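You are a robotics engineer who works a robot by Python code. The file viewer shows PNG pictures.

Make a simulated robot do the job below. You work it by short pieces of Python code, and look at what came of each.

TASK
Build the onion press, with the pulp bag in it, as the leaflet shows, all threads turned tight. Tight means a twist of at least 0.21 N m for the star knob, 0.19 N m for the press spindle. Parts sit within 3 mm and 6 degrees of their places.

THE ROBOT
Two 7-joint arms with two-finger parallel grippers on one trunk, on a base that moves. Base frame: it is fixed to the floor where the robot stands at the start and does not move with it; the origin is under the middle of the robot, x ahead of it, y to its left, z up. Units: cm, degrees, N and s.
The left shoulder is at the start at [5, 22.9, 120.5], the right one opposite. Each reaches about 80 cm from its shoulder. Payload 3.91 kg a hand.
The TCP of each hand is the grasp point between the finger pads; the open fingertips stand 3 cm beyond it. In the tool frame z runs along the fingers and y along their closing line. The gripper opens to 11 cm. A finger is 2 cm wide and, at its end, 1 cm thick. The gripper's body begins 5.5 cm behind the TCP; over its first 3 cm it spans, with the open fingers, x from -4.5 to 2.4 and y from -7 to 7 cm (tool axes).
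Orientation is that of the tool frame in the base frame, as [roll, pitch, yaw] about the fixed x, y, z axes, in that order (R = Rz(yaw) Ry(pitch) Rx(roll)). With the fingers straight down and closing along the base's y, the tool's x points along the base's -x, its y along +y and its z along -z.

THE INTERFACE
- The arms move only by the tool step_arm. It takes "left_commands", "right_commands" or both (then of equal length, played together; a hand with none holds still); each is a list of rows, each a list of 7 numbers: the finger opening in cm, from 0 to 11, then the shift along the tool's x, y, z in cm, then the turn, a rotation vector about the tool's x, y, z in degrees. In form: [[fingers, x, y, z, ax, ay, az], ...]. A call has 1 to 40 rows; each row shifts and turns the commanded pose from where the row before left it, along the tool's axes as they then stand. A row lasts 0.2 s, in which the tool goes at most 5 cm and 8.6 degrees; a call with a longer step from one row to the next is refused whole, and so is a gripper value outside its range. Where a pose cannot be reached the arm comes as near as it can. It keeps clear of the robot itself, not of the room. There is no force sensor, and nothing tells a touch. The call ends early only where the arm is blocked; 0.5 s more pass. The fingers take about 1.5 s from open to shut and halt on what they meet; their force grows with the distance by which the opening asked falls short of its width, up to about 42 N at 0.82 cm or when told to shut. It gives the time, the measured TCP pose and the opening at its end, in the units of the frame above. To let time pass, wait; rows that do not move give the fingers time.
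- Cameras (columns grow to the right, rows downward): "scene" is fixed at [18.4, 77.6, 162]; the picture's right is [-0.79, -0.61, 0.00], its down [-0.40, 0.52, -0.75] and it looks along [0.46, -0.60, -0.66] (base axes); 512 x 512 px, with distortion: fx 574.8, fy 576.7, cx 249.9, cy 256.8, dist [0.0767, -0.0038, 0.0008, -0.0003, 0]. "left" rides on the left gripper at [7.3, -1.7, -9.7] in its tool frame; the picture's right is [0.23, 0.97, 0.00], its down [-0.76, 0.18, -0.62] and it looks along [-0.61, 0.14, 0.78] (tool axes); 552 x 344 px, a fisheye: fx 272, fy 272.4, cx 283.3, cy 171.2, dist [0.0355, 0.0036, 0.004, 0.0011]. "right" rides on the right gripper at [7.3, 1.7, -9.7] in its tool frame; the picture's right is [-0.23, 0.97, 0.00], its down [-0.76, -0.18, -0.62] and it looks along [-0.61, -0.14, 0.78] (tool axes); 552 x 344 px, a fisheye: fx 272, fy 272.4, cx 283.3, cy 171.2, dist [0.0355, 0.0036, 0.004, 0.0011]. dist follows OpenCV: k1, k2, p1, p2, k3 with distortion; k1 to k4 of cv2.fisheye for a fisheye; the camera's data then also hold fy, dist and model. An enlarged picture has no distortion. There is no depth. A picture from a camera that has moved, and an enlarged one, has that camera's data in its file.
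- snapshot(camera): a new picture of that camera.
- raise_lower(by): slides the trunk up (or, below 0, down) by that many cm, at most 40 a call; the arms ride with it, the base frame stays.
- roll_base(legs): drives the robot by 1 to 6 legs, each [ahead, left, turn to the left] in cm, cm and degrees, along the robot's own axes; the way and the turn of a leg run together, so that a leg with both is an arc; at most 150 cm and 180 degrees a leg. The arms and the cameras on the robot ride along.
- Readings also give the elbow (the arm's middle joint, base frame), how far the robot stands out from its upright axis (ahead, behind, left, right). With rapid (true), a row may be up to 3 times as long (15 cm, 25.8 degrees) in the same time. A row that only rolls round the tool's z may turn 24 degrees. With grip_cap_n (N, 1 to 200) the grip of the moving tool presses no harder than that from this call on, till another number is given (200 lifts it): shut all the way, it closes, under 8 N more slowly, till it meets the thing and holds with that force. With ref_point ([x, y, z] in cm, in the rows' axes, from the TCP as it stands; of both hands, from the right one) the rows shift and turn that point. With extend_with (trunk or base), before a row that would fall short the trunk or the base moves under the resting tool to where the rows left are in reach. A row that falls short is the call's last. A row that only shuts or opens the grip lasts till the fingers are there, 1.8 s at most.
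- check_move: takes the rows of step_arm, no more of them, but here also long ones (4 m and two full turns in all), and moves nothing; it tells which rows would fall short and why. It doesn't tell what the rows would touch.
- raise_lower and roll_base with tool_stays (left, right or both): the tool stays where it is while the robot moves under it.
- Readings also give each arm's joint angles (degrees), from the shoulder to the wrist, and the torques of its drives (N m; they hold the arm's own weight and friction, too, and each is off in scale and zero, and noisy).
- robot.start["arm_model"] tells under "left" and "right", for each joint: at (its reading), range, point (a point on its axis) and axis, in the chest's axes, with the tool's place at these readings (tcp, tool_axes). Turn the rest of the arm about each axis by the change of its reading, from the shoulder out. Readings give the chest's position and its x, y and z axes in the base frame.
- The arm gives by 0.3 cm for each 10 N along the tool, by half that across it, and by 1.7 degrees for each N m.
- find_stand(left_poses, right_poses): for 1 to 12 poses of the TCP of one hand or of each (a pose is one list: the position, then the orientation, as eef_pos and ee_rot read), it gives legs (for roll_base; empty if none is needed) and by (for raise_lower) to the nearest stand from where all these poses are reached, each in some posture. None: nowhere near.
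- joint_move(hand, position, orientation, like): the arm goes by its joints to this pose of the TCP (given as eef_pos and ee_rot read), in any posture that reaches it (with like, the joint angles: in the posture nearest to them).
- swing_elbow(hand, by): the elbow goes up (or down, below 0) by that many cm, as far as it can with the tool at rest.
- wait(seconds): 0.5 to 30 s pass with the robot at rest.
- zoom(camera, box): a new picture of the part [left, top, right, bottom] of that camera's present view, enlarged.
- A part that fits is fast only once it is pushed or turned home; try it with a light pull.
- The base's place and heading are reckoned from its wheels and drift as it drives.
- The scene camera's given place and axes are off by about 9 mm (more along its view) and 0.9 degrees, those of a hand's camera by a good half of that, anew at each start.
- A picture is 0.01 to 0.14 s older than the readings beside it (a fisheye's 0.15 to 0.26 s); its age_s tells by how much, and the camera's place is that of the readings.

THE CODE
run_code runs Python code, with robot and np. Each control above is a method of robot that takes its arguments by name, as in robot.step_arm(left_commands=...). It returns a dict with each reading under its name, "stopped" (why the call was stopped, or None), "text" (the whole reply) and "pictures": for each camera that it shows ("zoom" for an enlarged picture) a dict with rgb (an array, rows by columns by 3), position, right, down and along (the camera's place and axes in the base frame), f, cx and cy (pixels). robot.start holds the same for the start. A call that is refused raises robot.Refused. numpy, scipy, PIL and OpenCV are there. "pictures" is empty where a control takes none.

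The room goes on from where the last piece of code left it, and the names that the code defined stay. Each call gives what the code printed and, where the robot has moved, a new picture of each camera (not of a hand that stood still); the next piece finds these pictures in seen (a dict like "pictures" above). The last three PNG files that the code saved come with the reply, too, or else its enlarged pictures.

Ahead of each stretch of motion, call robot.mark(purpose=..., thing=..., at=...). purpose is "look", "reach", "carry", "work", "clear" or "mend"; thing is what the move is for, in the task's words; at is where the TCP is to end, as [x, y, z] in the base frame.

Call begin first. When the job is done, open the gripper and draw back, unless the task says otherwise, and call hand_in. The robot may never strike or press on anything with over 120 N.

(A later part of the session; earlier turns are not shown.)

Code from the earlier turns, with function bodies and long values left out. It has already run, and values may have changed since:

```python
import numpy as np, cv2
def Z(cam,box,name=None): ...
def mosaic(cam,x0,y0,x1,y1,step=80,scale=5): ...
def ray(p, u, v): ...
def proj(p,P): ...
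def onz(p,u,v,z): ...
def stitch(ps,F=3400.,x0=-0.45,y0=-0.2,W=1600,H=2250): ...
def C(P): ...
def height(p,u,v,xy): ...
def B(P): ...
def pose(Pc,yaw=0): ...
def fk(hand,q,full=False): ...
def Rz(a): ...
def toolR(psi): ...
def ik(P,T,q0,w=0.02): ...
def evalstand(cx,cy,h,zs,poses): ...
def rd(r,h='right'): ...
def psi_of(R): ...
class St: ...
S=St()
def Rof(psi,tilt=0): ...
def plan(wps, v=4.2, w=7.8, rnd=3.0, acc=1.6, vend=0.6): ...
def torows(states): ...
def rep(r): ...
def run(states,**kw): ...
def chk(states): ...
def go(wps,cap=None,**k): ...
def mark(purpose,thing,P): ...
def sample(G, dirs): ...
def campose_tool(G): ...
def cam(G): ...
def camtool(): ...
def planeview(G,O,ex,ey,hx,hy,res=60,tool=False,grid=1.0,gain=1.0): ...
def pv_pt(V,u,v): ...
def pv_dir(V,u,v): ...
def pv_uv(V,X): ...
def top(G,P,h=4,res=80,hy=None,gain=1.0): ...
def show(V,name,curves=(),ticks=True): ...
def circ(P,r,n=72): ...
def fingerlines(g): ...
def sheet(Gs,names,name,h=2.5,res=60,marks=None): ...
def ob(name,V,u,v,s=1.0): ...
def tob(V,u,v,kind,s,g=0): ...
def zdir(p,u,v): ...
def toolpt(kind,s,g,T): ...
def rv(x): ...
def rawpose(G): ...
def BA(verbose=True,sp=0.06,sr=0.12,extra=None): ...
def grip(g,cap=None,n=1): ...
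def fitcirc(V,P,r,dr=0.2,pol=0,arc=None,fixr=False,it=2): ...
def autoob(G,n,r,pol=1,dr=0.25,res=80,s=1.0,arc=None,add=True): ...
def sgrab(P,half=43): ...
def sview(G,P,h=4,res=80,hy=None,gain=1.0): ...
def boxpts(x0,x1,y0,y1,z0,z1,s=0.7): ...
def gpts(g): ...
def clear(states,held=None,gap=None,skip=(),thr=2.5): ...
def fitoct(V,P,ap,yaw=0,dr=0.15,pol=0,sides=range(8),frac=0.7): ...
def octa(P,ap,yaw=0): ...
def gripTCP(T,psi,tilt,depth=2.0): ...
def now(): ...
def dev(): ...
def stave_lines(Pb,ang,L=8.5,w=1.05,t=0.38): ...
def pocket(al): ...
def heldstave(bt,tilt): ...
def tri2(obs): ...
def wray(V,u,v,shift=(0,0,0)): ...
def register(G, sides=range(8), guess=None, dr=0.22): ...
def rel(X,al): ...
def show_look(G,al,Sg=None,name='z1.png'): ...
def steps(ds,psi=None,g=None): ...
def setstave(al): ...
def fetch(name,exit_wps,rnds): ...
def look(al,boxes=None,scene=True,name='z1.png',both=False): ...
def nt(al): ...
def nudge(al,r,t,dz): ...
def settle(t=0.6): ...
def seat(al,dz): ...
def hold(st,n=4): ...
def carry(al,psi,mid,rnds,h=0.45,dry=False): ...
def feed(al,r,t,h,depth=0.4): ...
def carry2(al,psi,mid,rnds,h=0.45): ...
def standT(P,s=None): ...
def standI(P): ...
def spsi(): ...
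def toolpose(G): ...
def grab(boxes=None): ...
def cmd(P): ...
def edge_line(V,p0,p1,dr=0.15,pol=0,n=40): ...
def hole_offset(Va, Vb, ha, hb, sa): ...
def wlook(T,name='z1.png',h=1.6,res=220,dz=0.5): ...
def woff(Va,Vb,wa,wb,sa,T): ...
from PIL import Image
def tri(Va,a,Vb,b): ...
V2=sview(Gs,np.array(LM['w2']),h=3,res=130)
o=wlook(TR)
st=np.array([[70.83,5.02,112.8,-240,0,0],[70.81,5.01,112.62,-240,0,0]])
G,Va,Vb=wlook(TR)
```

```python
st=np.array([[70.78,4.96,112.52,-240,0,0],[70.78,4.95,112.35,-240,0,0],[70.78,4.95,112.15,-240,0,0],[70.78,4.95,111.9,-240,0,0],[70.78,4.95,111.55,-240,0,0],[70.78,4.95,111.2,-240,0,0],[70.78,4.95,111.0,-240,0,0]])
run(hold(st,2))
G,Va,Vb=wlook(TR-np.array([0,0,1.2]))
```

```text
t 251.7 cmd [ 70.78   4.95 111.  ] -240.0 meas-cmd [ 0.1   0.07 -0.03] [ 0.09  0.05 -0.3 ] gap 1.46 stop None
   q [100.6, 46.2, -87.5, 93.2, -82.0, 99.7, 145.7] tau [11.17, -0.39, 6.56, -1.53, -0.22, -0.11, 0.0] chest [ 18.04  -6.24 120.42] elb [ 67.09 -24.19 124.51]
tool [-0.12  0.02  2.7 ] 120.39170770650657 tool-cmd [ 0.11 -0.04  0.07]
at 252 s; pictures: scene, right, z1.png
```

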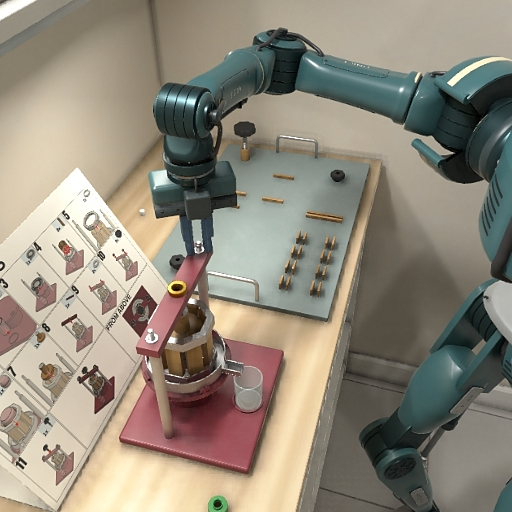

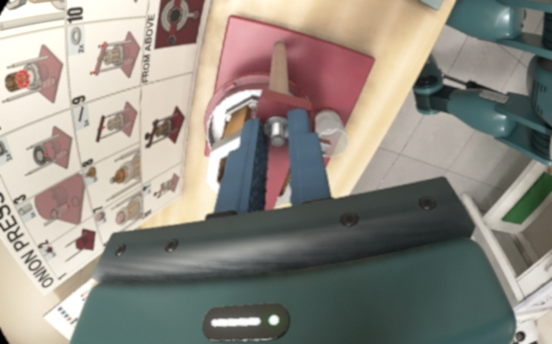

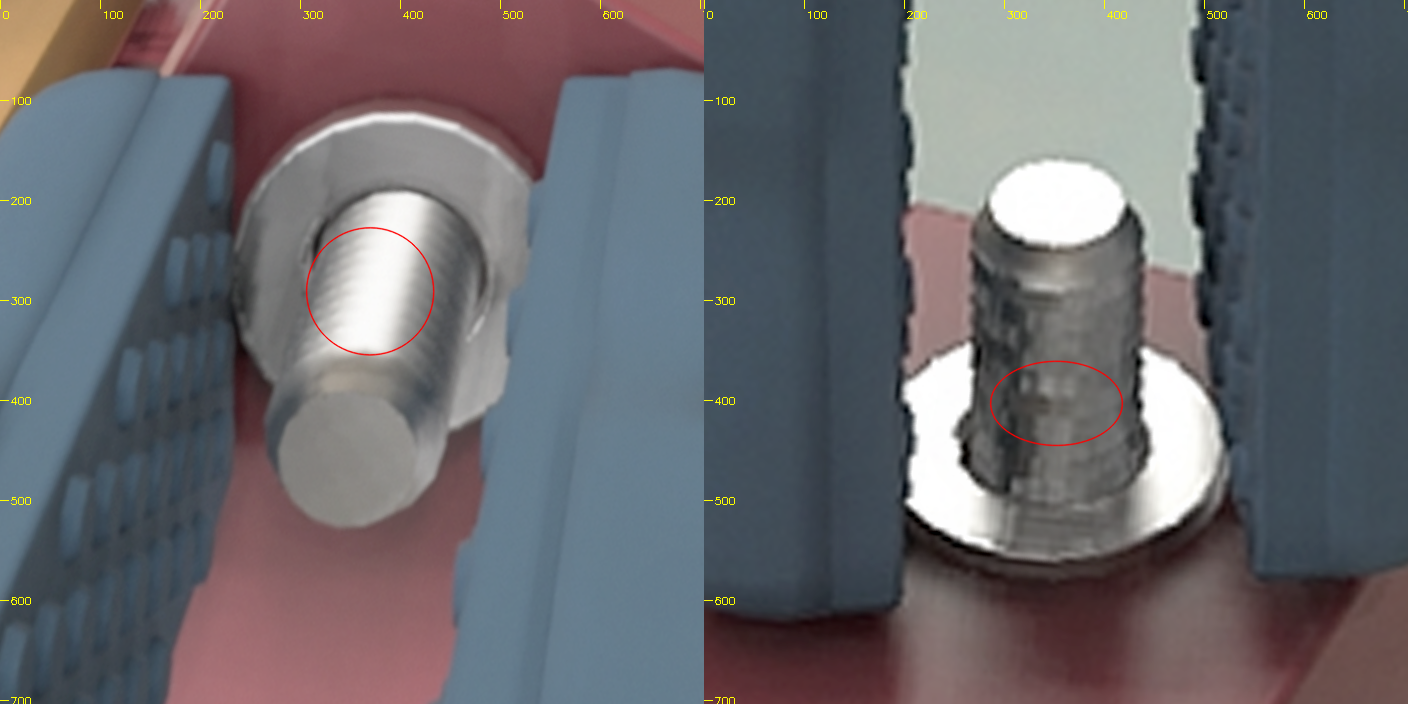

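```python
CMDR=np.array([70.78,4.95])
K1=np.array([83.5,-12.58,87.6]); K2=np.array([58.26,-51.22,87.6])
Va=sview(sgrab(K1),K1,h=3,res=110); Vb=sview(sgrab(K2),K2,h=3,res=110)
Image.fromarray(np.hstack([Va['rgb'],Vb['rgb']]).astype(np.uint8)).save('z1.png')
r=robot.zoom(camera='scene',box=[0,330,130,490]); Image.fromarray(r['pictures']['zoom']['rgb']).save('z2.png')
r=robot.zoom(camera='scene',box=[205,110,285,175]); Image.fromarray(r['pictures']['zoom']['rgb']).save('z3.png')
```

```text
at 252 s; pictures: z1.png, z2.png, z3.png
```

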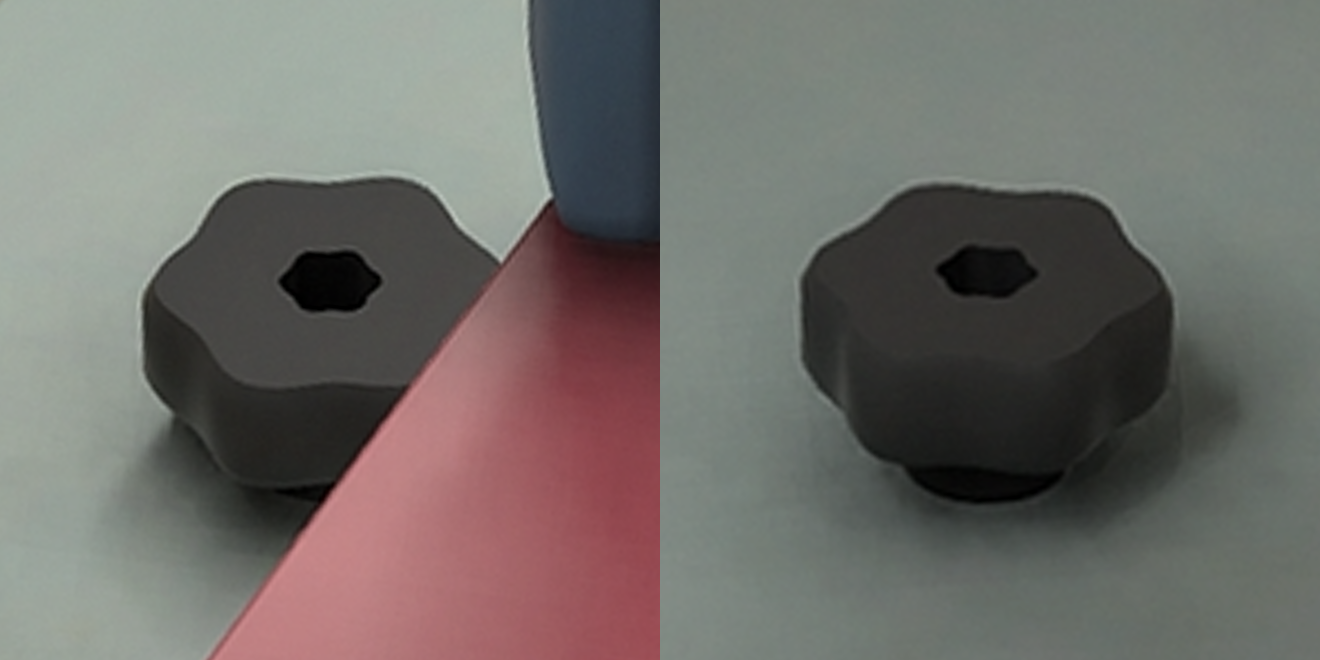

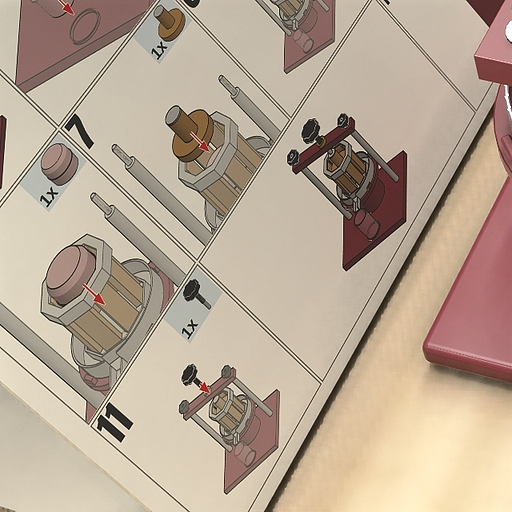

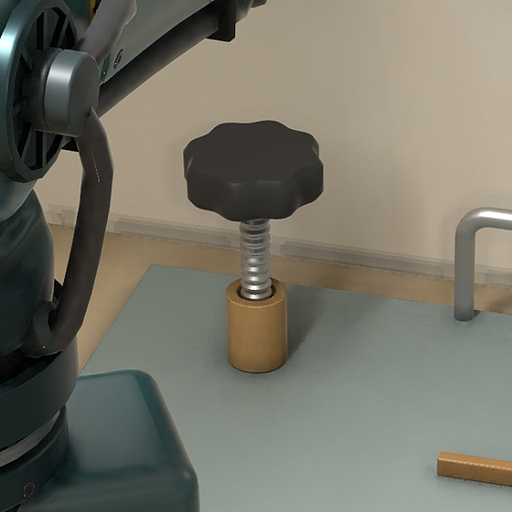

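```python
K1=np.array([83.5,-12.58,88.15]); K2=np.array([58.26,-51.22,88.15])
Va=top(sgrab(K1),K1,h=2.5,res=130,gain=1.5); Vb=top(sgrab(K2),K2,h=2.5,res=130,gain=1.5)
def hexa(P,r,a0,n=6):
    a=np.radians(a0+np.arange(n+1)*360/n)
    return np.array(P)+np.c_[r*np.cos(a),r*np.sin(a),0*a]
show(Va,'z1.png',[circ(K1,1.7)]); show(Vb,'z2.png',[circ(K2,1.7)])
```

```text
at 252 s; pictures: z1.png, z2.png
```

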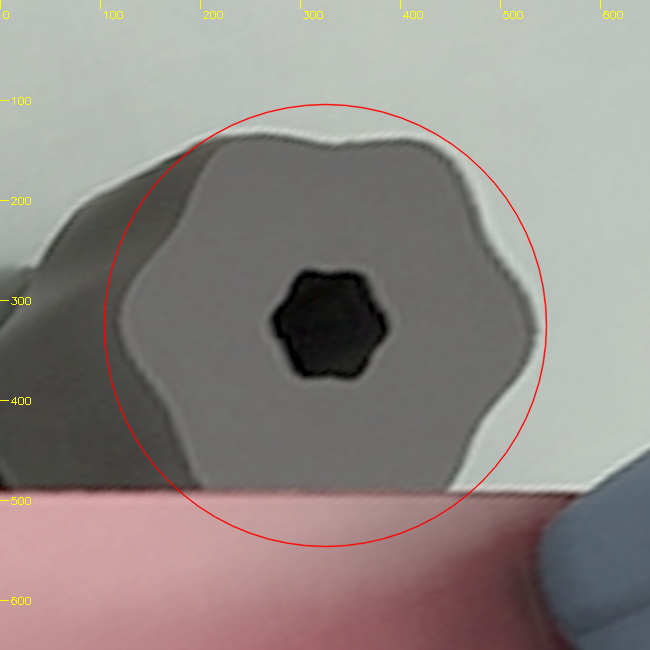

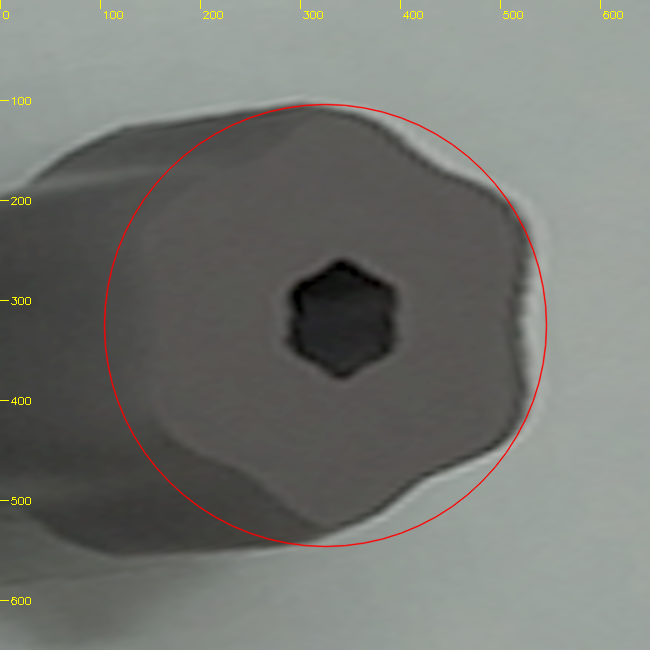

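```python
Gs=sgrab(np.array([85,-4,100]))
print(Gs.keys()); 
import cv2
r=robot.snapshot(camera='scene'); p=r['pictures']['scene']
def sray(u,v):
    K=np.array([[574.8,0,249.9],[0,576.7,256.8],[0,0,1]]); D=np.array([0.0767,-0.0038,0.0008,-0.0003,0])
    x,y=cv2.undistortPoints(np.array([[[u,v]]],float),K,D)[0,0]
    d=x*np.array(p['right'])+y*np.array(p['down'])+np.array(p['along'])
    return C(np.array(p['position'])),C(d)
o,d=sray(78,168)
for y in(-3,-4,-5): print(y,o+d*(y-o[1])/d[1])
o,d=sray(58,510); print(o+d*(84.2-o[2])/d[2])
Image.fromarray(p['rgb']).resize((1024,1024)).save('z1.png')
```

```text
dict_keys(['tiles', 'snap', 'cam', 'id', 'o', 'M'])
-3 [ 94.45  -3.   111.06]
-4 [ 95.17  -4.   110.32]
-5 [ 95.89  -5.   109.58]
[80.42 37.43 84.2 ]
at 252 s; pictures: z1.png
```

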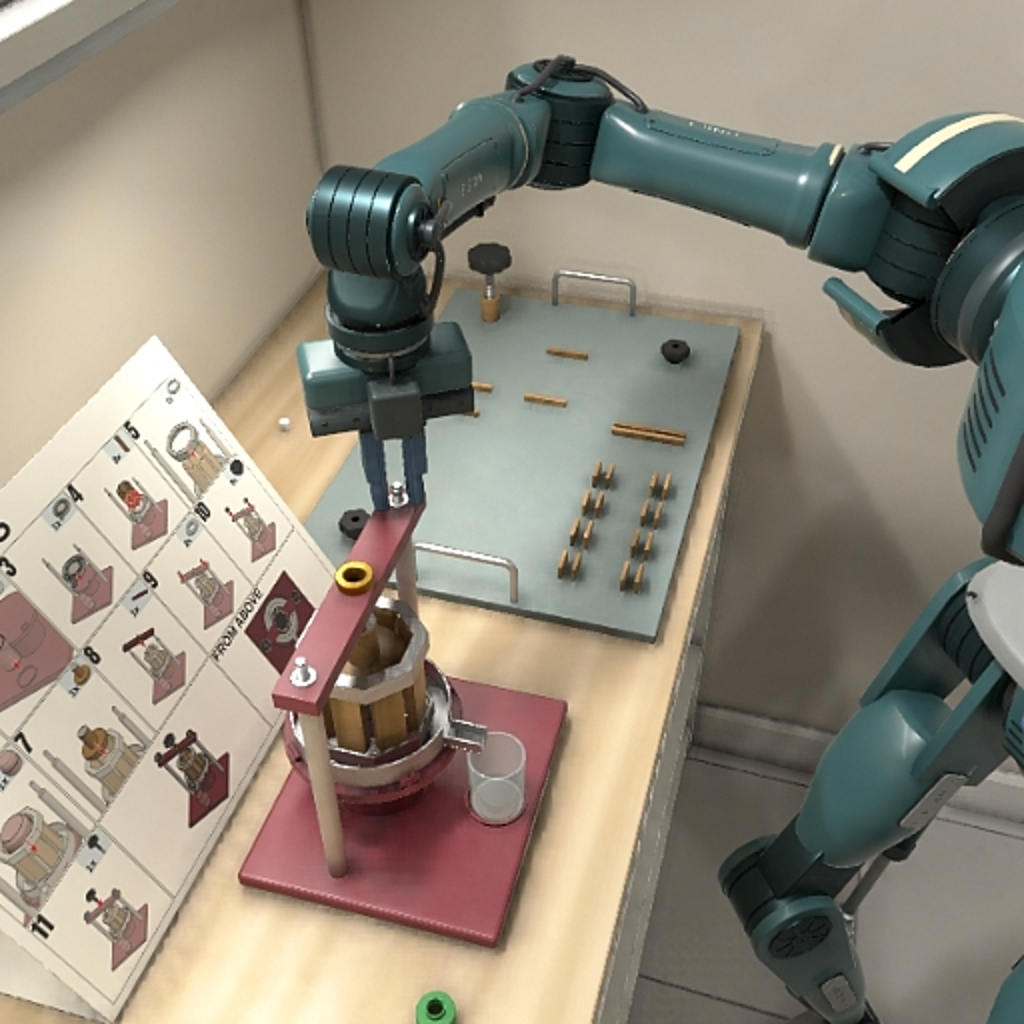

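```python
def handpts(s):
    R=toolR(s[3]); P=s[:3]
    pts=[[x,y,z] for x in(-1,1) for y in(-s[4]/2-1.2,s[4]/2+1.2) for z in(3,0,-3)]
    pts+=[[x,y,z] for x in(-4.5,2.4) for y in(-7,0,7) for z in(-5.5,-9,-13)]
    pts+=[[x,y,z] for x in(6.5,10.5) for y in(-0.5,4.5) for z in(-9,-14)]
    return P+np.array(pts)@R.T
def leafclear(st):
    best=(99,0)
    u=np.array([0.5,0,0.866]); O=np.array([80.2,0,84.2])
    for i,s in enumerate(st):
        p=handpts(s); t=np.clip((p-O)@u,0,30.2); q=O+t[:,None]*u; q[:,1]=np.clip(p[:,1],-4,37.5)
        d=np.linalg.norm(p-q,axis=1).min()
        if d<best[0]: best=(round(d,1),i)
    return best
OFF0=np.array([0.0,0.0,0.05])
K1=np.array([83.5,-12.61,88.15])
Pk=cmd(K1+np.array([0,0,4.6]))
print(Pk)
st0=np.array([[70.78,4.95,111.0,-240,2.6,0],[70.78,4.95,111.3,-240,3.0,0]])
S0=(S.P.copy(),S.psi,S.g)
S.P=st0[-1,:3].copy(); S.g=3.0
st=plan([(np.array([70.8,4.9,114.5]),-228,3.6),(np.array([79,-9,109]),-130,4.6),(np.array([Pk[0],Pk[1],100]),-65,4.6),(Pk,-31.8,4.6)],w=8.3,rnd=4)
S.P,S.psi,S.g=S0
st=hold(np.vstack([st0,st]),4)
print(len(st)); print(np.round(st[:8],2)); print(chk(st)['text']); clear(st); print(leafclear(st))
```

```text
[ 83.45 -13.27  92.7 ]
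34
[[  70.78    4.95  111.   -240.      2.6     0.  ]
 [  70.78    4.95  111.3  -240.      3.      0.  ]
 [  70.78    4.94  111.89 -237.8     3.11    0.  ]
 [  70.82    4.87  113.19 -232.45    3.36    0.  ]
 [  71.16    4.28  114.11 -224.18    3.62    0.  ]
 [  71.81    3.19  113.82 -215.92    3.72    0.  ]
 [  72.5     2.02  113.36 -207.66    3.81    0.  ]
 [  73.19    0.84  112.89 -199.4     3.89    0.  ]]
34 rows: every row is in reach
every row is in reach
clear {'postR': (1.55, 0.0), 'studR': (-0.15, 0.0), 'bar2': (0.88, 0.7)}
(np.float64(3.4), 29)
at 252 s; pictures: scene
```

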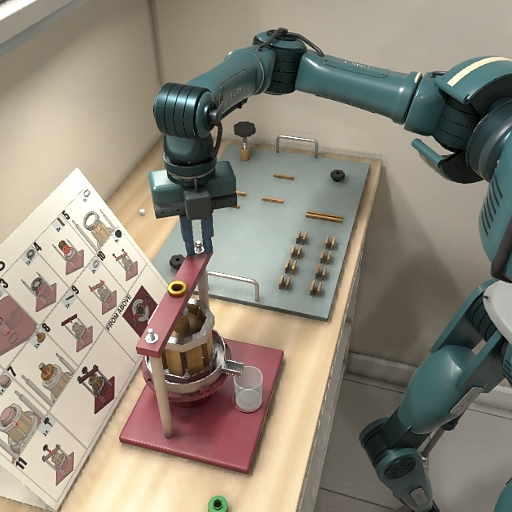

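```python
print(leafclear([np.r_[Pk-np.array([0,0,3]),-31.8,4.6,0]]))
mark('clear','second washer',np.array([70.8,4.9,114.0]))
run(st[:3])
mark('reach','first star knob',Pk-np.array([0,0,2.9]))
run(st[3:])
G=grab(); print(toolpose(G))
V=top(G,K1,h=3,res=110,gain=1.3)
show(V,'z1.png',[circ(K1,1.6),circ(K1,0.45)])
V2=top(sgrab(K1),K1,h=3,res=110,gain=1.3)
show(V2,'z2.png',[circ(K1,1.6),circ(K1,0.45)])
```

```text
(np.float64(2.4), 0)
t 253.0 cmd [ 70.78   4.94 111.89] -237.8 meas-cmd [0.31 0.13 0.03] [ 0.14 -0.03 -0.2 ] gap 3.05 stop None
   q [101.4, 46.0, -86.9, 92.6, -81.4, 100.6, 143.3] tau [11.17, -0.94, 6.59, -1.55, -0.2, -0.02, -0.01] chest [ 18.05  -6.25 120.42] elb [ 66.71 -24.15 125.26]
t 259.3 cmd [ 83.45 -13.27  92.7 ] -31.8 meas-cmd [0.05 0.03 0.22] [ 0.25 -0.16 -0.5 ] gap 4.54 stop None
   q [77.6, 67.4, -89.4, 81.5, -93.1, 78.2, -95.8] tau [9.09, 1.92, 6.35, -0.49, -0.18, -0.17, 0.02] chest [ 18.01  -6.29 120.87] elb [ 63.5  -35.31 117.76]
(array([ 83.54, -12.54,  92.9 ]), array([[-0.85,  0.53,  0.  ],
       [ 0.53,  0.85,  0.  ],
       [-0.  ,  0.  , -1.  ]]))
Traceback (most recent call last):
  File "code127", line 9, in <module>
    V2=top(sgrab(K1),K1,h=3,res=110,gain=1.3)
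           ~~~~~^^^^
  File "code23", line 6, in sgrab
    uv=proj(S0,B(P))[0]; G=dict(GS); G['snap']=robot.snapshot(camera='scene')['pictures']['scene']
       ~~~~^^^^^^^^^
  File "code3", line 14, in proj
    P=np.atleast_2d(np.array(P,float))-np.array(p['position'])
                                                ~^^^^^^^^^^^^
TypeError: tuple indices must be integers or slices, not str
at 259 s; pictures: scene, right, z1.png
```

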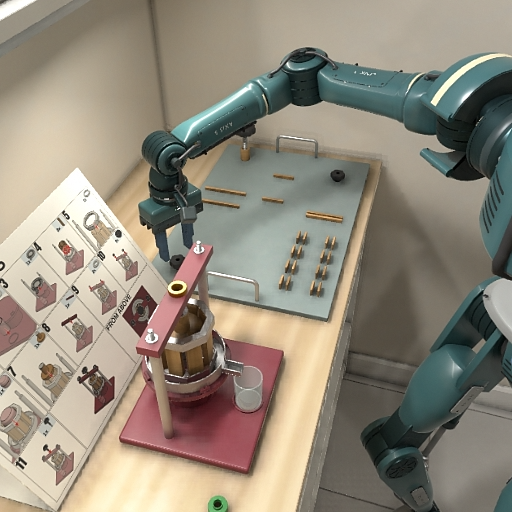

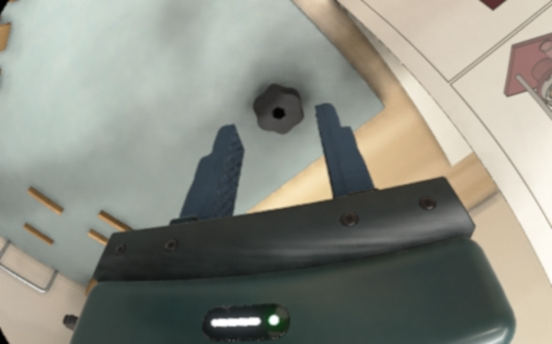

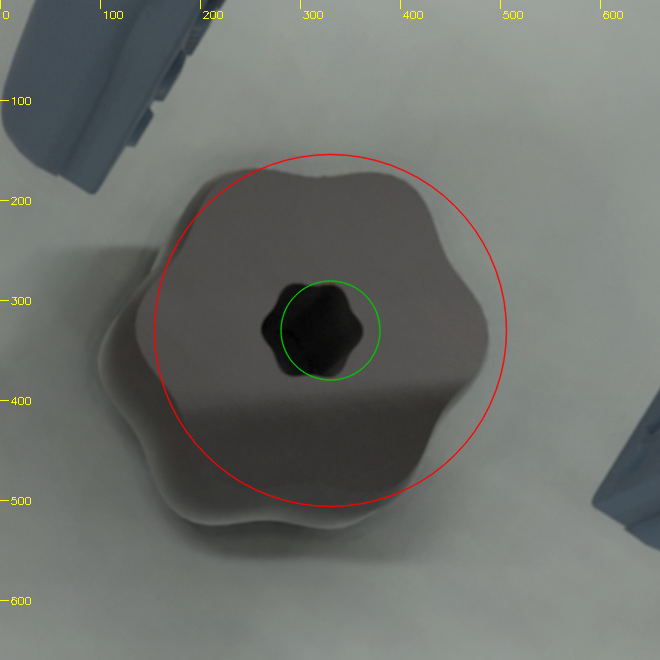

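```python
S0=robot.start['pictures']['scene']
V2=top(sgrab(K1),K1,h=3,res=110,gain=1.3)
Pg=np.array([83.42,-13.2,89.65])
st=plan([(Pg,-31.5,3.7)],v=1.4)
run(hold(st,2))
grip(0,15)
settle(0.5)
G=grab(); P,R=toolpose(G); print(P)
def toolview(G,z,h=2.6,res=130,gain=1.3):
    return planeview(G,np.array([0,0,z]),np.array([0,1.,0]),np.array([1.,0,0]),h,h,res=res,tool=True,gain=gain)
V=top(G,np.array([P[0],P[1],88.15]),h=2.6,res=130,gain=1.3)
Q=np.array([P[0],P[1],88.15])
show(V,'z1.png',[circ(Q,1.6),circ(Q,0.45)])
V2=sview(sgrab(K1),K1,h=3,res=110,gain=1.3)
show(V2,'z2.png')
```

```text
t 260.4 cmd [ 83.42 -13.2   89.65] -31.5 meas-cmd [0.16 0.   0.05] [ 0.22 -0.02 -0.4 ] gap 3.64 stop None
   q [74.2, 65.7, -90.2, 78.7, -93.4, 74.3, -96.9] tau [9.56, 2.43, 6.24, -0.36, -0.22, -0.2, 0.03] chest [ 18.01  -6.29 120.87] elb [ 63.9  -34.46 116.83]
t 261.5 cmd [ 83.42 -13.2   89.65] -31.5 meas-cmd [ 0.16 -0.01  0.06] [ 0.22 -0.02 -0.5 ] gap 2.81 stop None
   q [74.2, 65.7, -90.2, 78.7, -93.4, 74.3, -96.9] tau [9.24, 1.95, 6.3, -0.47, -0.22, -0.19, -0.01] chest [ 18.01  -6.29 120.87] elb [ 63.9  -34.46 116.83]
t 262.0 cmd [ 83.42 -13.2   89.65] -31.5 meas-cmd [ 0.16 -0.01  0.06] [ 0.22 -0.02 -0.5 ] gap 2.81 stop None
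   q [74.2, 65.7, -90.2, 78.7, -93.4, 74.3, -96.9] tau [9.27, 1.98, 6.2, -0.73, -0.21, -0.16, 0.01] chest [ 18.01  -6.29 120.87] elb [ 63.9  -34.46 116.83]
[ 83.52 -12.52  89.77]
at 262 s; pictures: scene, right, z1.png, z2.png
```

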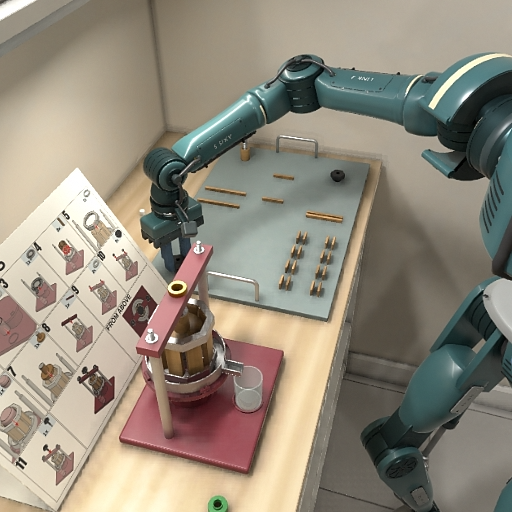

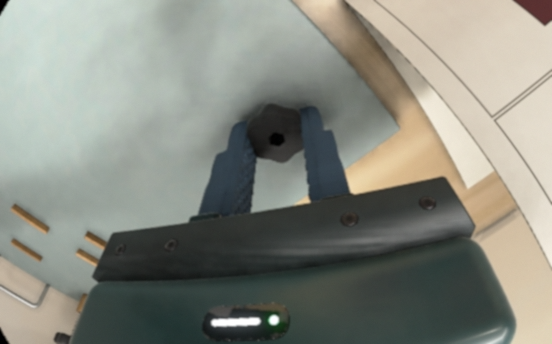

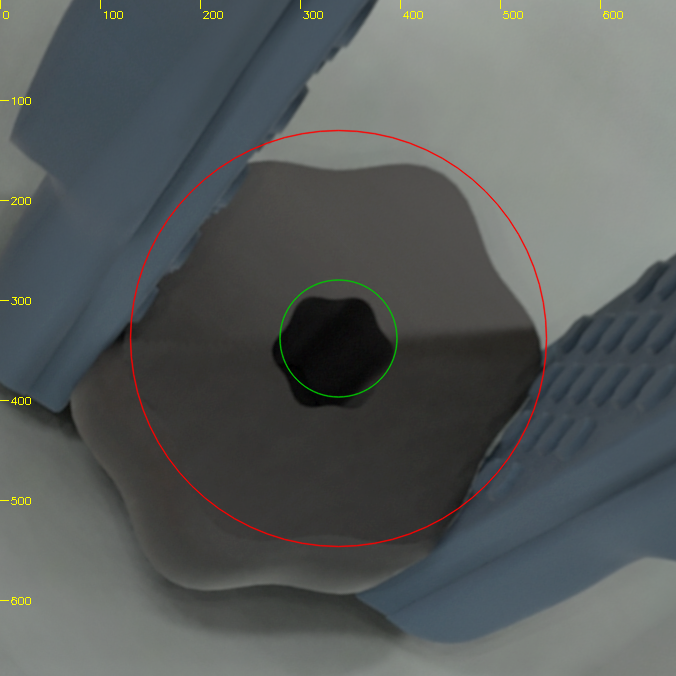

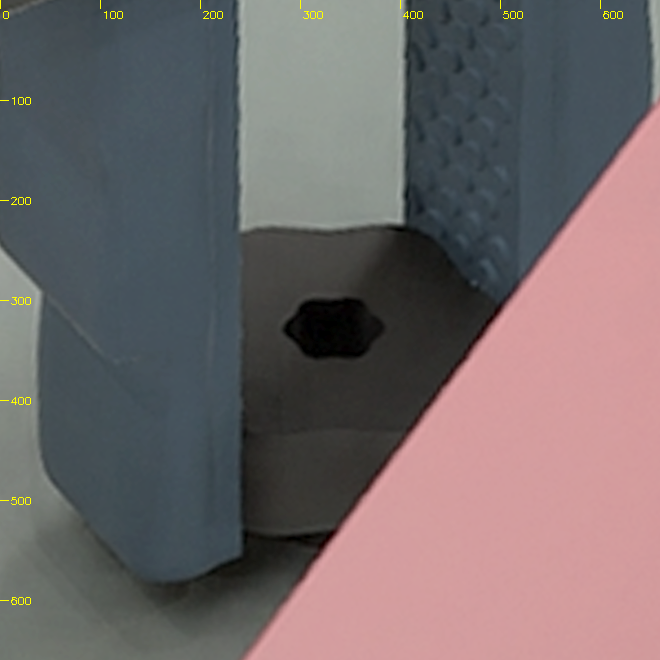

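```python
Ph=np.array([70.83,5.05,113.65])
mark('carry','first star knob',Ph-np.array([0,0,0.9]))
st=plan([(np.array([83.2,-13.2,97]),-25,0),(np.array([78,-6,114]),25,0),(np.array([70.83,5.05,116.0]),60,0),(Ph,60,0)],w=8.0,rnd=3.0)
st=hold(st,4)
print(len(st)); print(chk(st)['text']); clear(st,gap=2.85); print(leafclear([np.r_[s[:4],2.85,0] for s in st]))
run(st)
OFF0=np.array([0.15,-0.05,0.1])
G,Va,Vb=wlook(TR,h=3.0,res=117,dz=0.5)
```

```text
20
20 rows: every row is in reach
every row is in reach
clear {'studR': (1.54, 20.0)}
(np.float64(2.8), 0)
t 266.1 cmd [ 70.83   5.05 113.65] 60.0 meas-cmd [ 0.3  -0.16 -0.01] [ 0.1   0.17 -0.5 ] gap 2.8 stop None
   q [98.6, 45.5, -80.7, 91.7, -83.1, 105.1, -154.2] tau [11.49, -0.17, 6.47, -1.13, -0.22, -0.16, 0.02] chest [ 18.11  -6.35 120.85] elb [ 66.94 -23.92 124.8 ]
tool [ 0.24 -0.2   4.14] 60.019120531016924 tool-cmd [ 0.42 -0.36  0.06]
at 266 s; pictures: scene, right, z1.png
```

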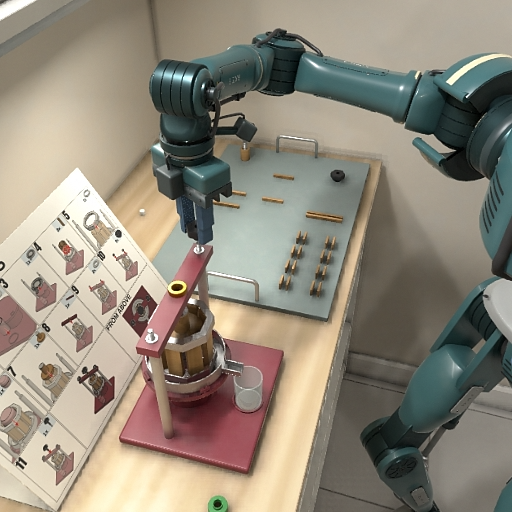

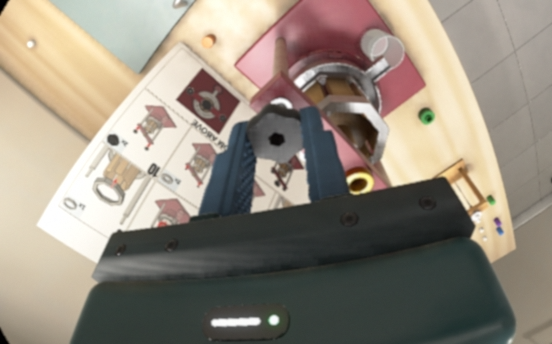

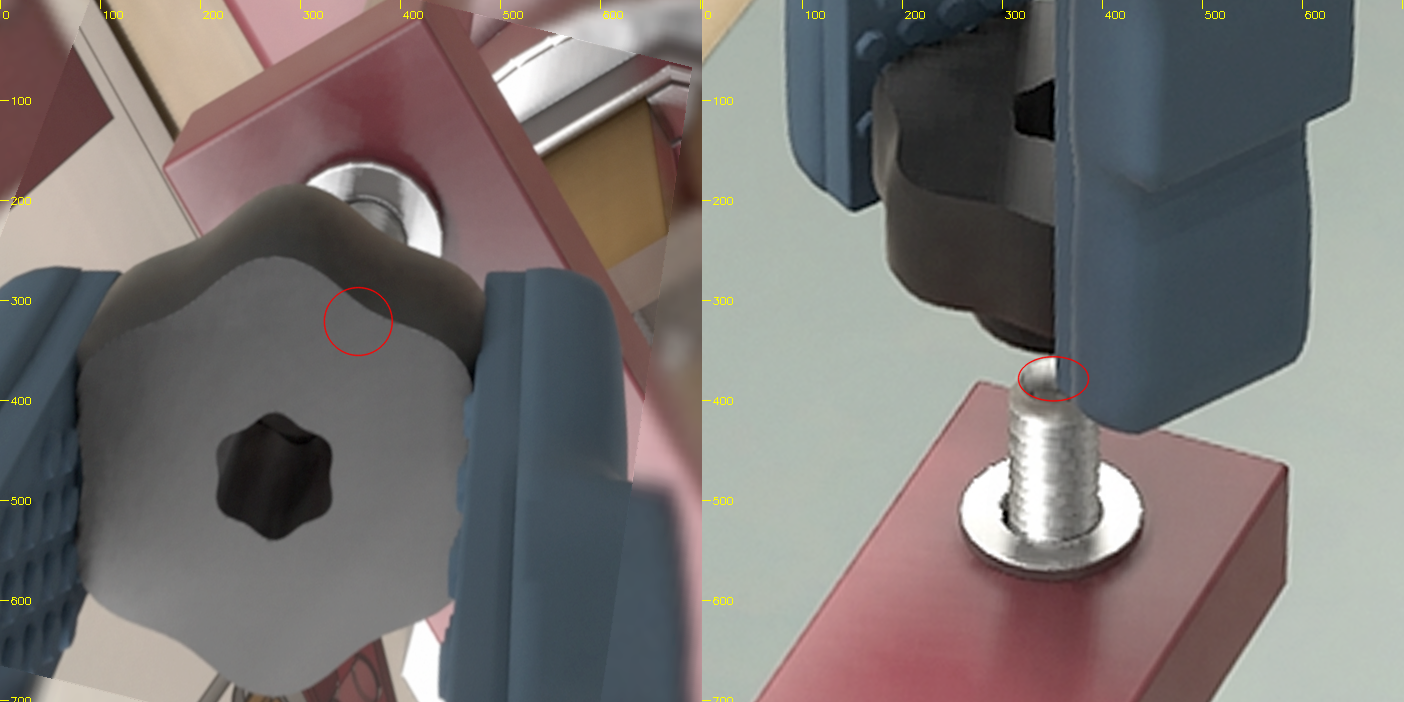

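```python
W=np.array([70.9,5.44,108.17])
Vw=top(G,W,h=2.2,res=160)
P,R=toolpose(G); print(P-W)
show(Vw,'z1.png',[circ(W,0.8),circ(W,0.43)])
Kt=P+R@np.array([0.11,-0.02,1.62]); print(Kt)
Gs=sgrab(TR+np.array([0,0,1.0]))
Vs=sview(Gs,TR+np.array([0,0,1.0]),h=3,res=150,gain=1.5)
show(Vs,'z2.png',[circ(Kt,1.6),circ(Kt,0.45),circ(Kt-np.array([0,0,1.95]),0.75),circ(TR,0.3),circ(W,0.8)])
Vk=top(G,Kt,h=2.2,res=160,gain=1.3); show(Vk,'z3.png',[circ(Kt,1.6),circ(Kt,0.45)])
```

```text
[ 0.24 -0.2   5.54]
[ 71.1    5.14 112.09]
at 266 s; pictures: z1.png, z2.png, z3.png
```

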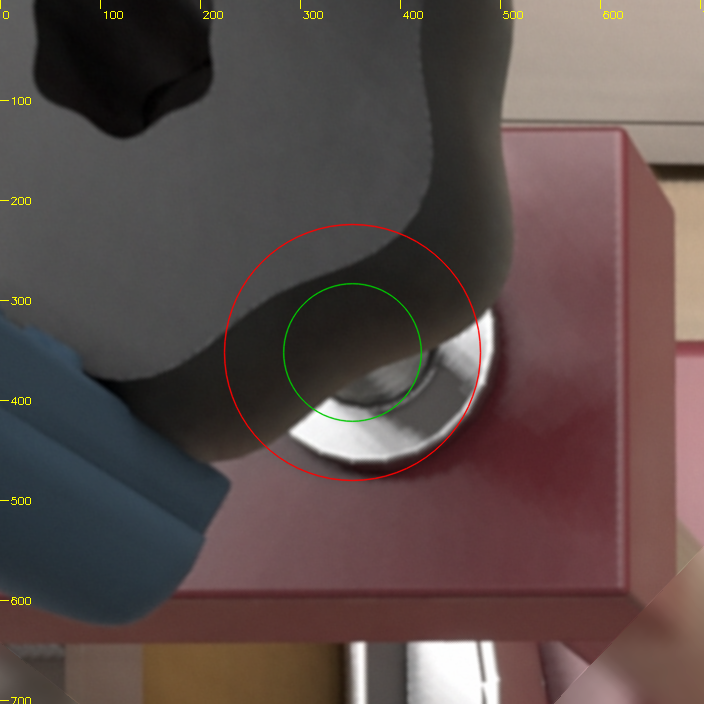

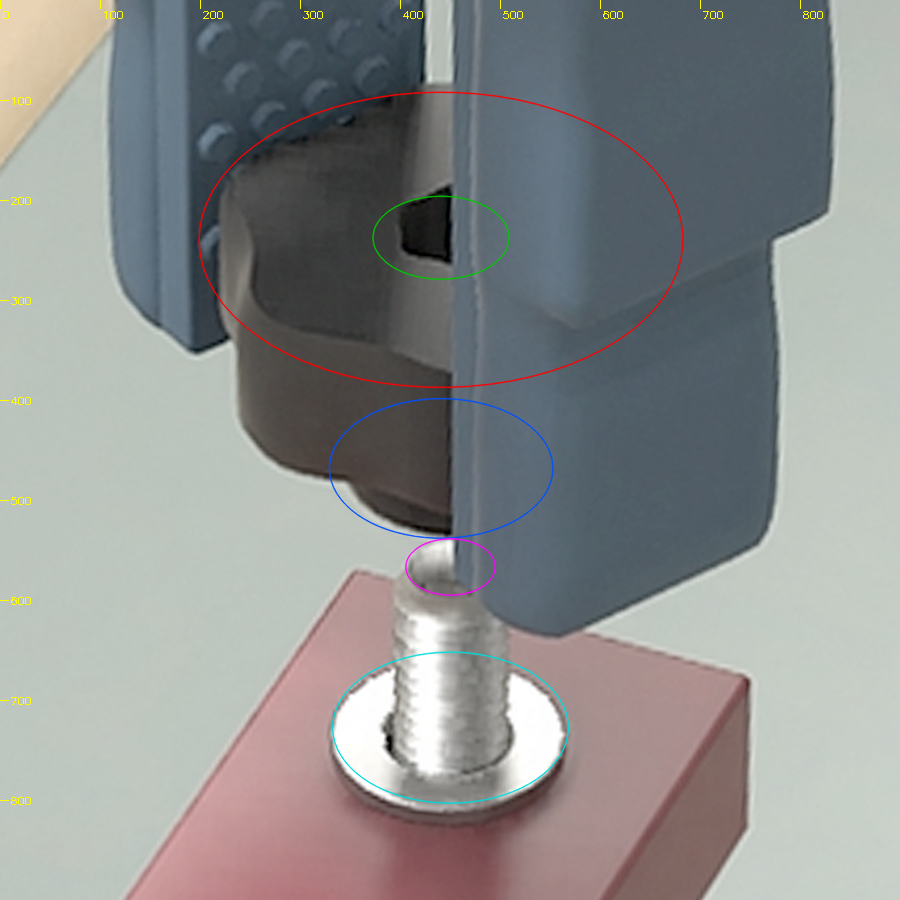

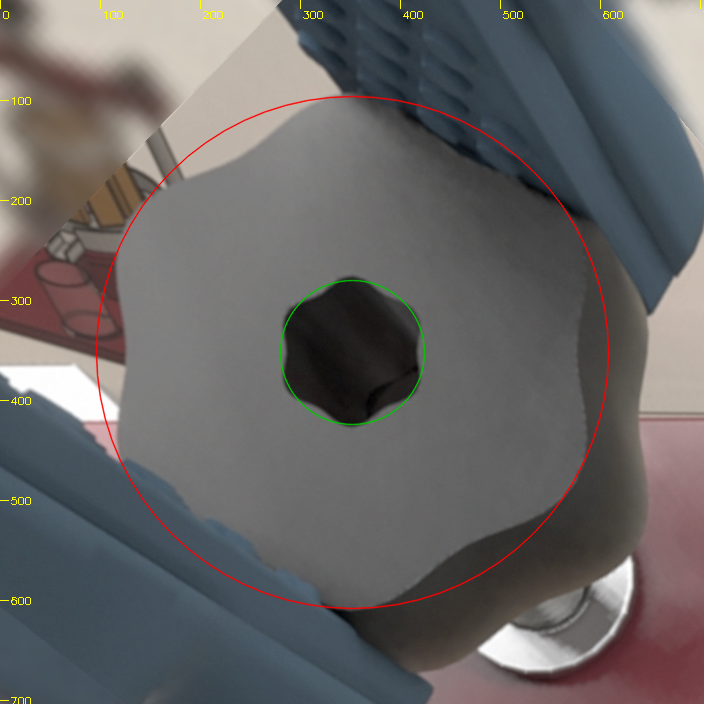

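```python
st=np.array([[70.8,5.2,113.5,60,0,0],[70.79,5.26,113.3,60,0,0]])
run(hold(st,3))
def klook(T,ktool=(0.11,-0.02,1.62),wz=-1.45,shift=(0,0,0)):
    G=grab(); P,R=toolpose(G); W=T+np.array([0,0,wz])
    Kt=P+R@np.array(ktool); print('tool-T',P-T,'knob top-T',Kt-T)
    Vw=top(G,W,h=2.2,res=160)
    Kt2=Kt+np.array(shift)
    Gs=sgrab(T+np.array([0,0,0.6])); Vs=sview(Gs,T+np.array([0,0,0.6]),h=2.75,res=128,gain=1.5)
    show(Vw,'a.png',[circ(W,0.8),circ(W,0.43)])
    show(Vs,'b.png',[circ(Kt2,1.6),circ(Kt2,0.45),circ(Kt2-np.array([0,0,1.95]),0.75),circ(T,0.3),circ(W,0.8)])
    a=Image.open('a.png'); b=Image.open('b.png')
    im=Image.new('RGB',(a.width+b.width,max(a.height,b.height))); im.paste(a,(0,0)); im.paste(b,(a.width,0)); im.save('z1.png')
    import os; os.remove('a.png'); os.remove('b.png')
    return G,Vw,Vs,Kt
G,Vw,Vs,Kt=klook(TR)
```

```text
t 267.2 cmd [ 70.79   5.26 113.3 ] 60.0 meas-cmd [ 0.29 -0.07  0.05] [ 0.1   0.17 -0.5 ] gap 2.8 stop None
   q [98.4, 45.0, -80.8, 91.3, -83.4, 104.7, -154.1] tau [11.41, -0.54, 6.54, -1.2, -0.22, -0.12, -0.03] chest [ 18.11  -6.35 120.85] elb [ 66.74 -23.73 124.57]
tool-T [0.16 0.23 3.78] knob top-T [0.12 0.13 2.16]
at 267 s; pictures: scene, right, z1.png
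```

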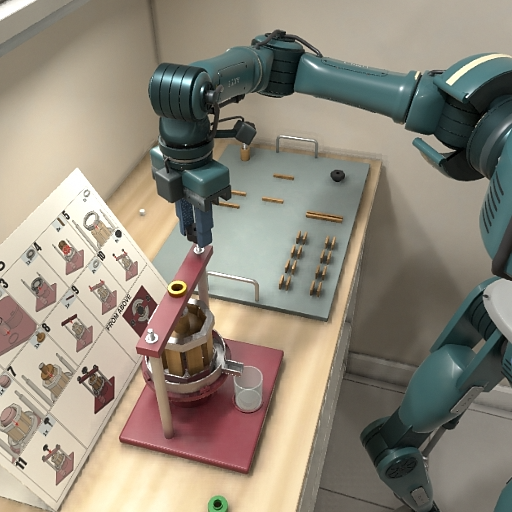

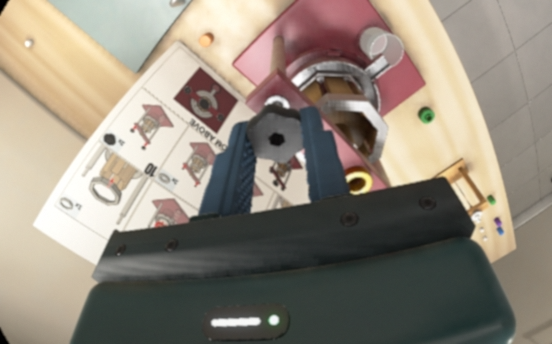

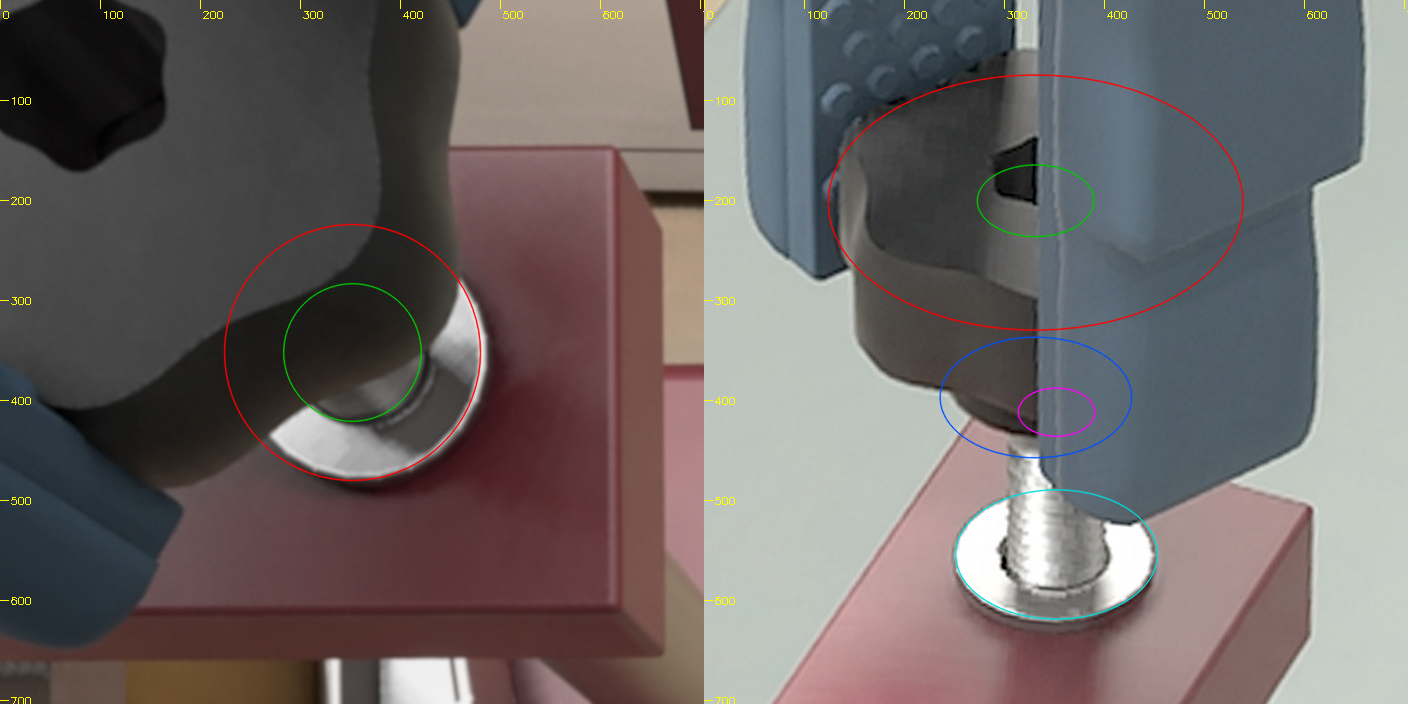

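```python
st=np.array([[70.78,5.22,113.05,60,0,0],[70.78,5.21,112.8,60,0,0],[70.78,5.21,112.6,60,0,0]])
run(hold(st,3))
G,Vw,Vs,Kt=klook(TR)
```

```text
t 268.5 cmd [ 70.78   5.21 112.6 ] 60.0 meas-cmd [ 0.28 -0.01  0.08] [ 0.05  0.09 -0.5 ] gap 2.8 stop None
   q [97.7, 45.1, -81.1, 91.9, -83.8, 104.1, -153.8] tau [10.12, -1.49, 5.71, -0.84, 0.12, -0.52, 0.01] chest [ 18.11  -6.38 120.86] elb [ 66.89 -23.75 124.26]
tool-T [-0.04  0.23  3.18] knob top-T [-0.08  0.12  1.56]
at 269 s; pictures: scene, right, z1.png
```

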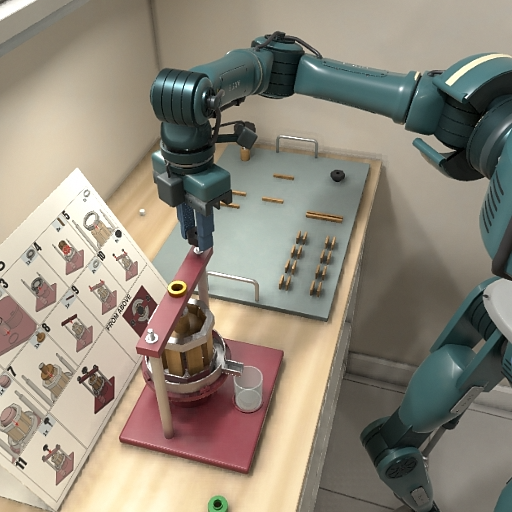

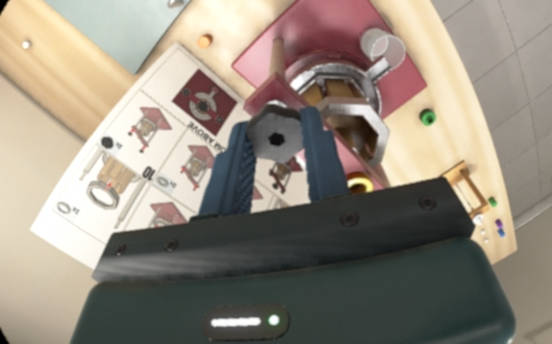

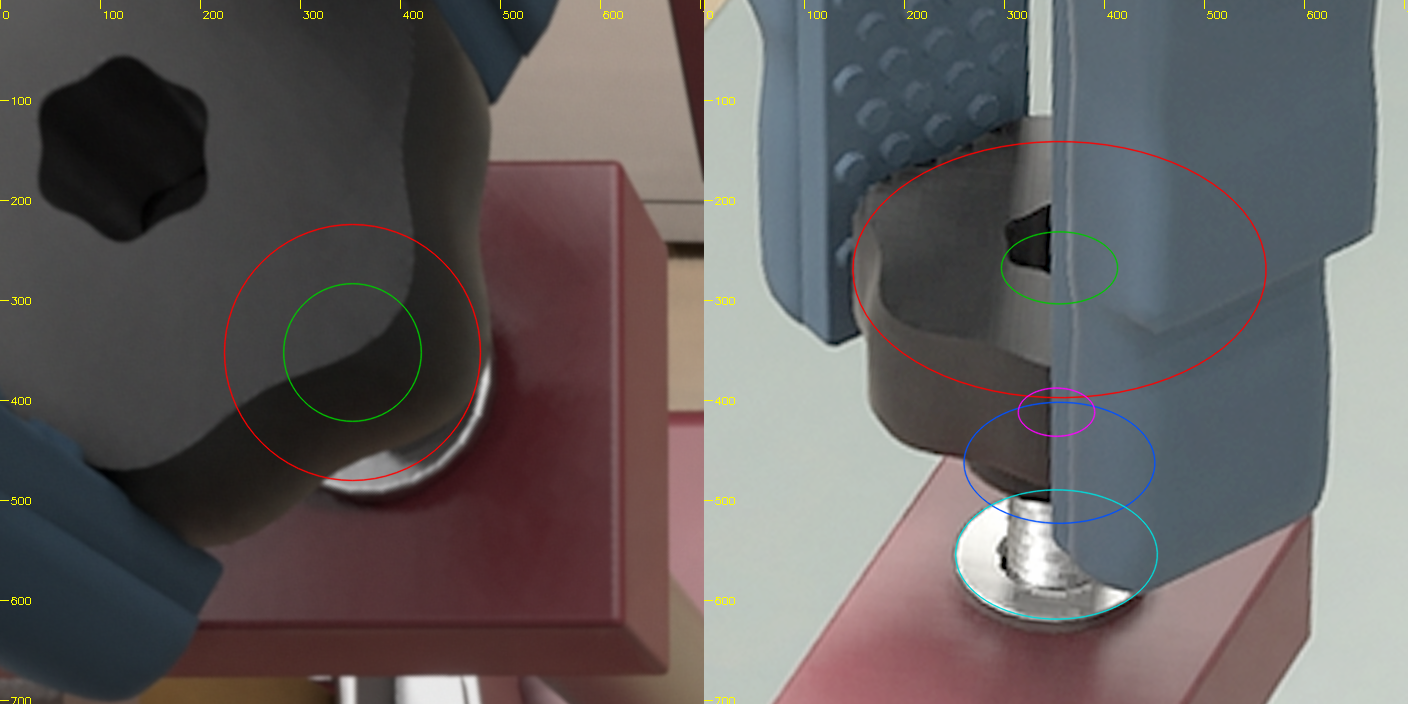

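```python
def screw(psi1,C0,C1,dz,k=(0,0),w=22,g=None,ramp=True):
    psi0=S.psi; n=int(np.ceil(abs(psi1-psi0)/w))
    if ramp:
        wts=np.ones(n+1); wts[0]=0.5; wts[-1]=0.5
    else: wts=np.ones(n)
    f=np.cumsum(wts)/wts.sum(); out=[]
    for t in f:
        ps=psi0+(psi1-psi0)*t; c=np.array(C0)+(np.array(C1)-np.array(C0))*t
        o=toolR(ps)@np.array([k[0],k[1],0])
        out.append([c[0]-o[0],c[1]-o[1],S.P[2]+dz*t,ps,S.g if g is None else g,0])
    return np.array(out)
print(toolR(60)@np.array([0.13,0,0]))
mark('work','first star knob',np.array([70.76,5.0,111.4]))
st=screw(-60,(70.715,5.10),(70.73,5.06),-0.08,k=(0.13,0),w=18)
try:
    run(hold(st,1))
except robot.Refused as e:
    print('refused',e); run(hold(st,1),rapid=True)
G,Vw,Vs,Kt=klook(TR,ktool=(0.13,0,1.4))
```

```text
[-0.07 -0.11  0.  ]
t 270.5 cmd [ 70.8    4.95 112.52] -60.0 meas-cmd [ 0.25 -0.08  0.07] [ 0.05 -0.09 -0.6 ] gap 2.8 stop None
   q [101.9, 46.1, -86.5, 92.6, -81.1, 101.6, -34.1] tau [11.18, -1.47, 6.41, -0.95, 0.11, -0.19, 0.01] chest [ 18.14  -6.32 120.51] elb [ 66.78 -24.22 125.45]
tool-T [ 0.04 -0.08  3.09] knob top-T [-0.03  0.03  1.69]
at 270 s; pictures: scene, right, z1.png
```

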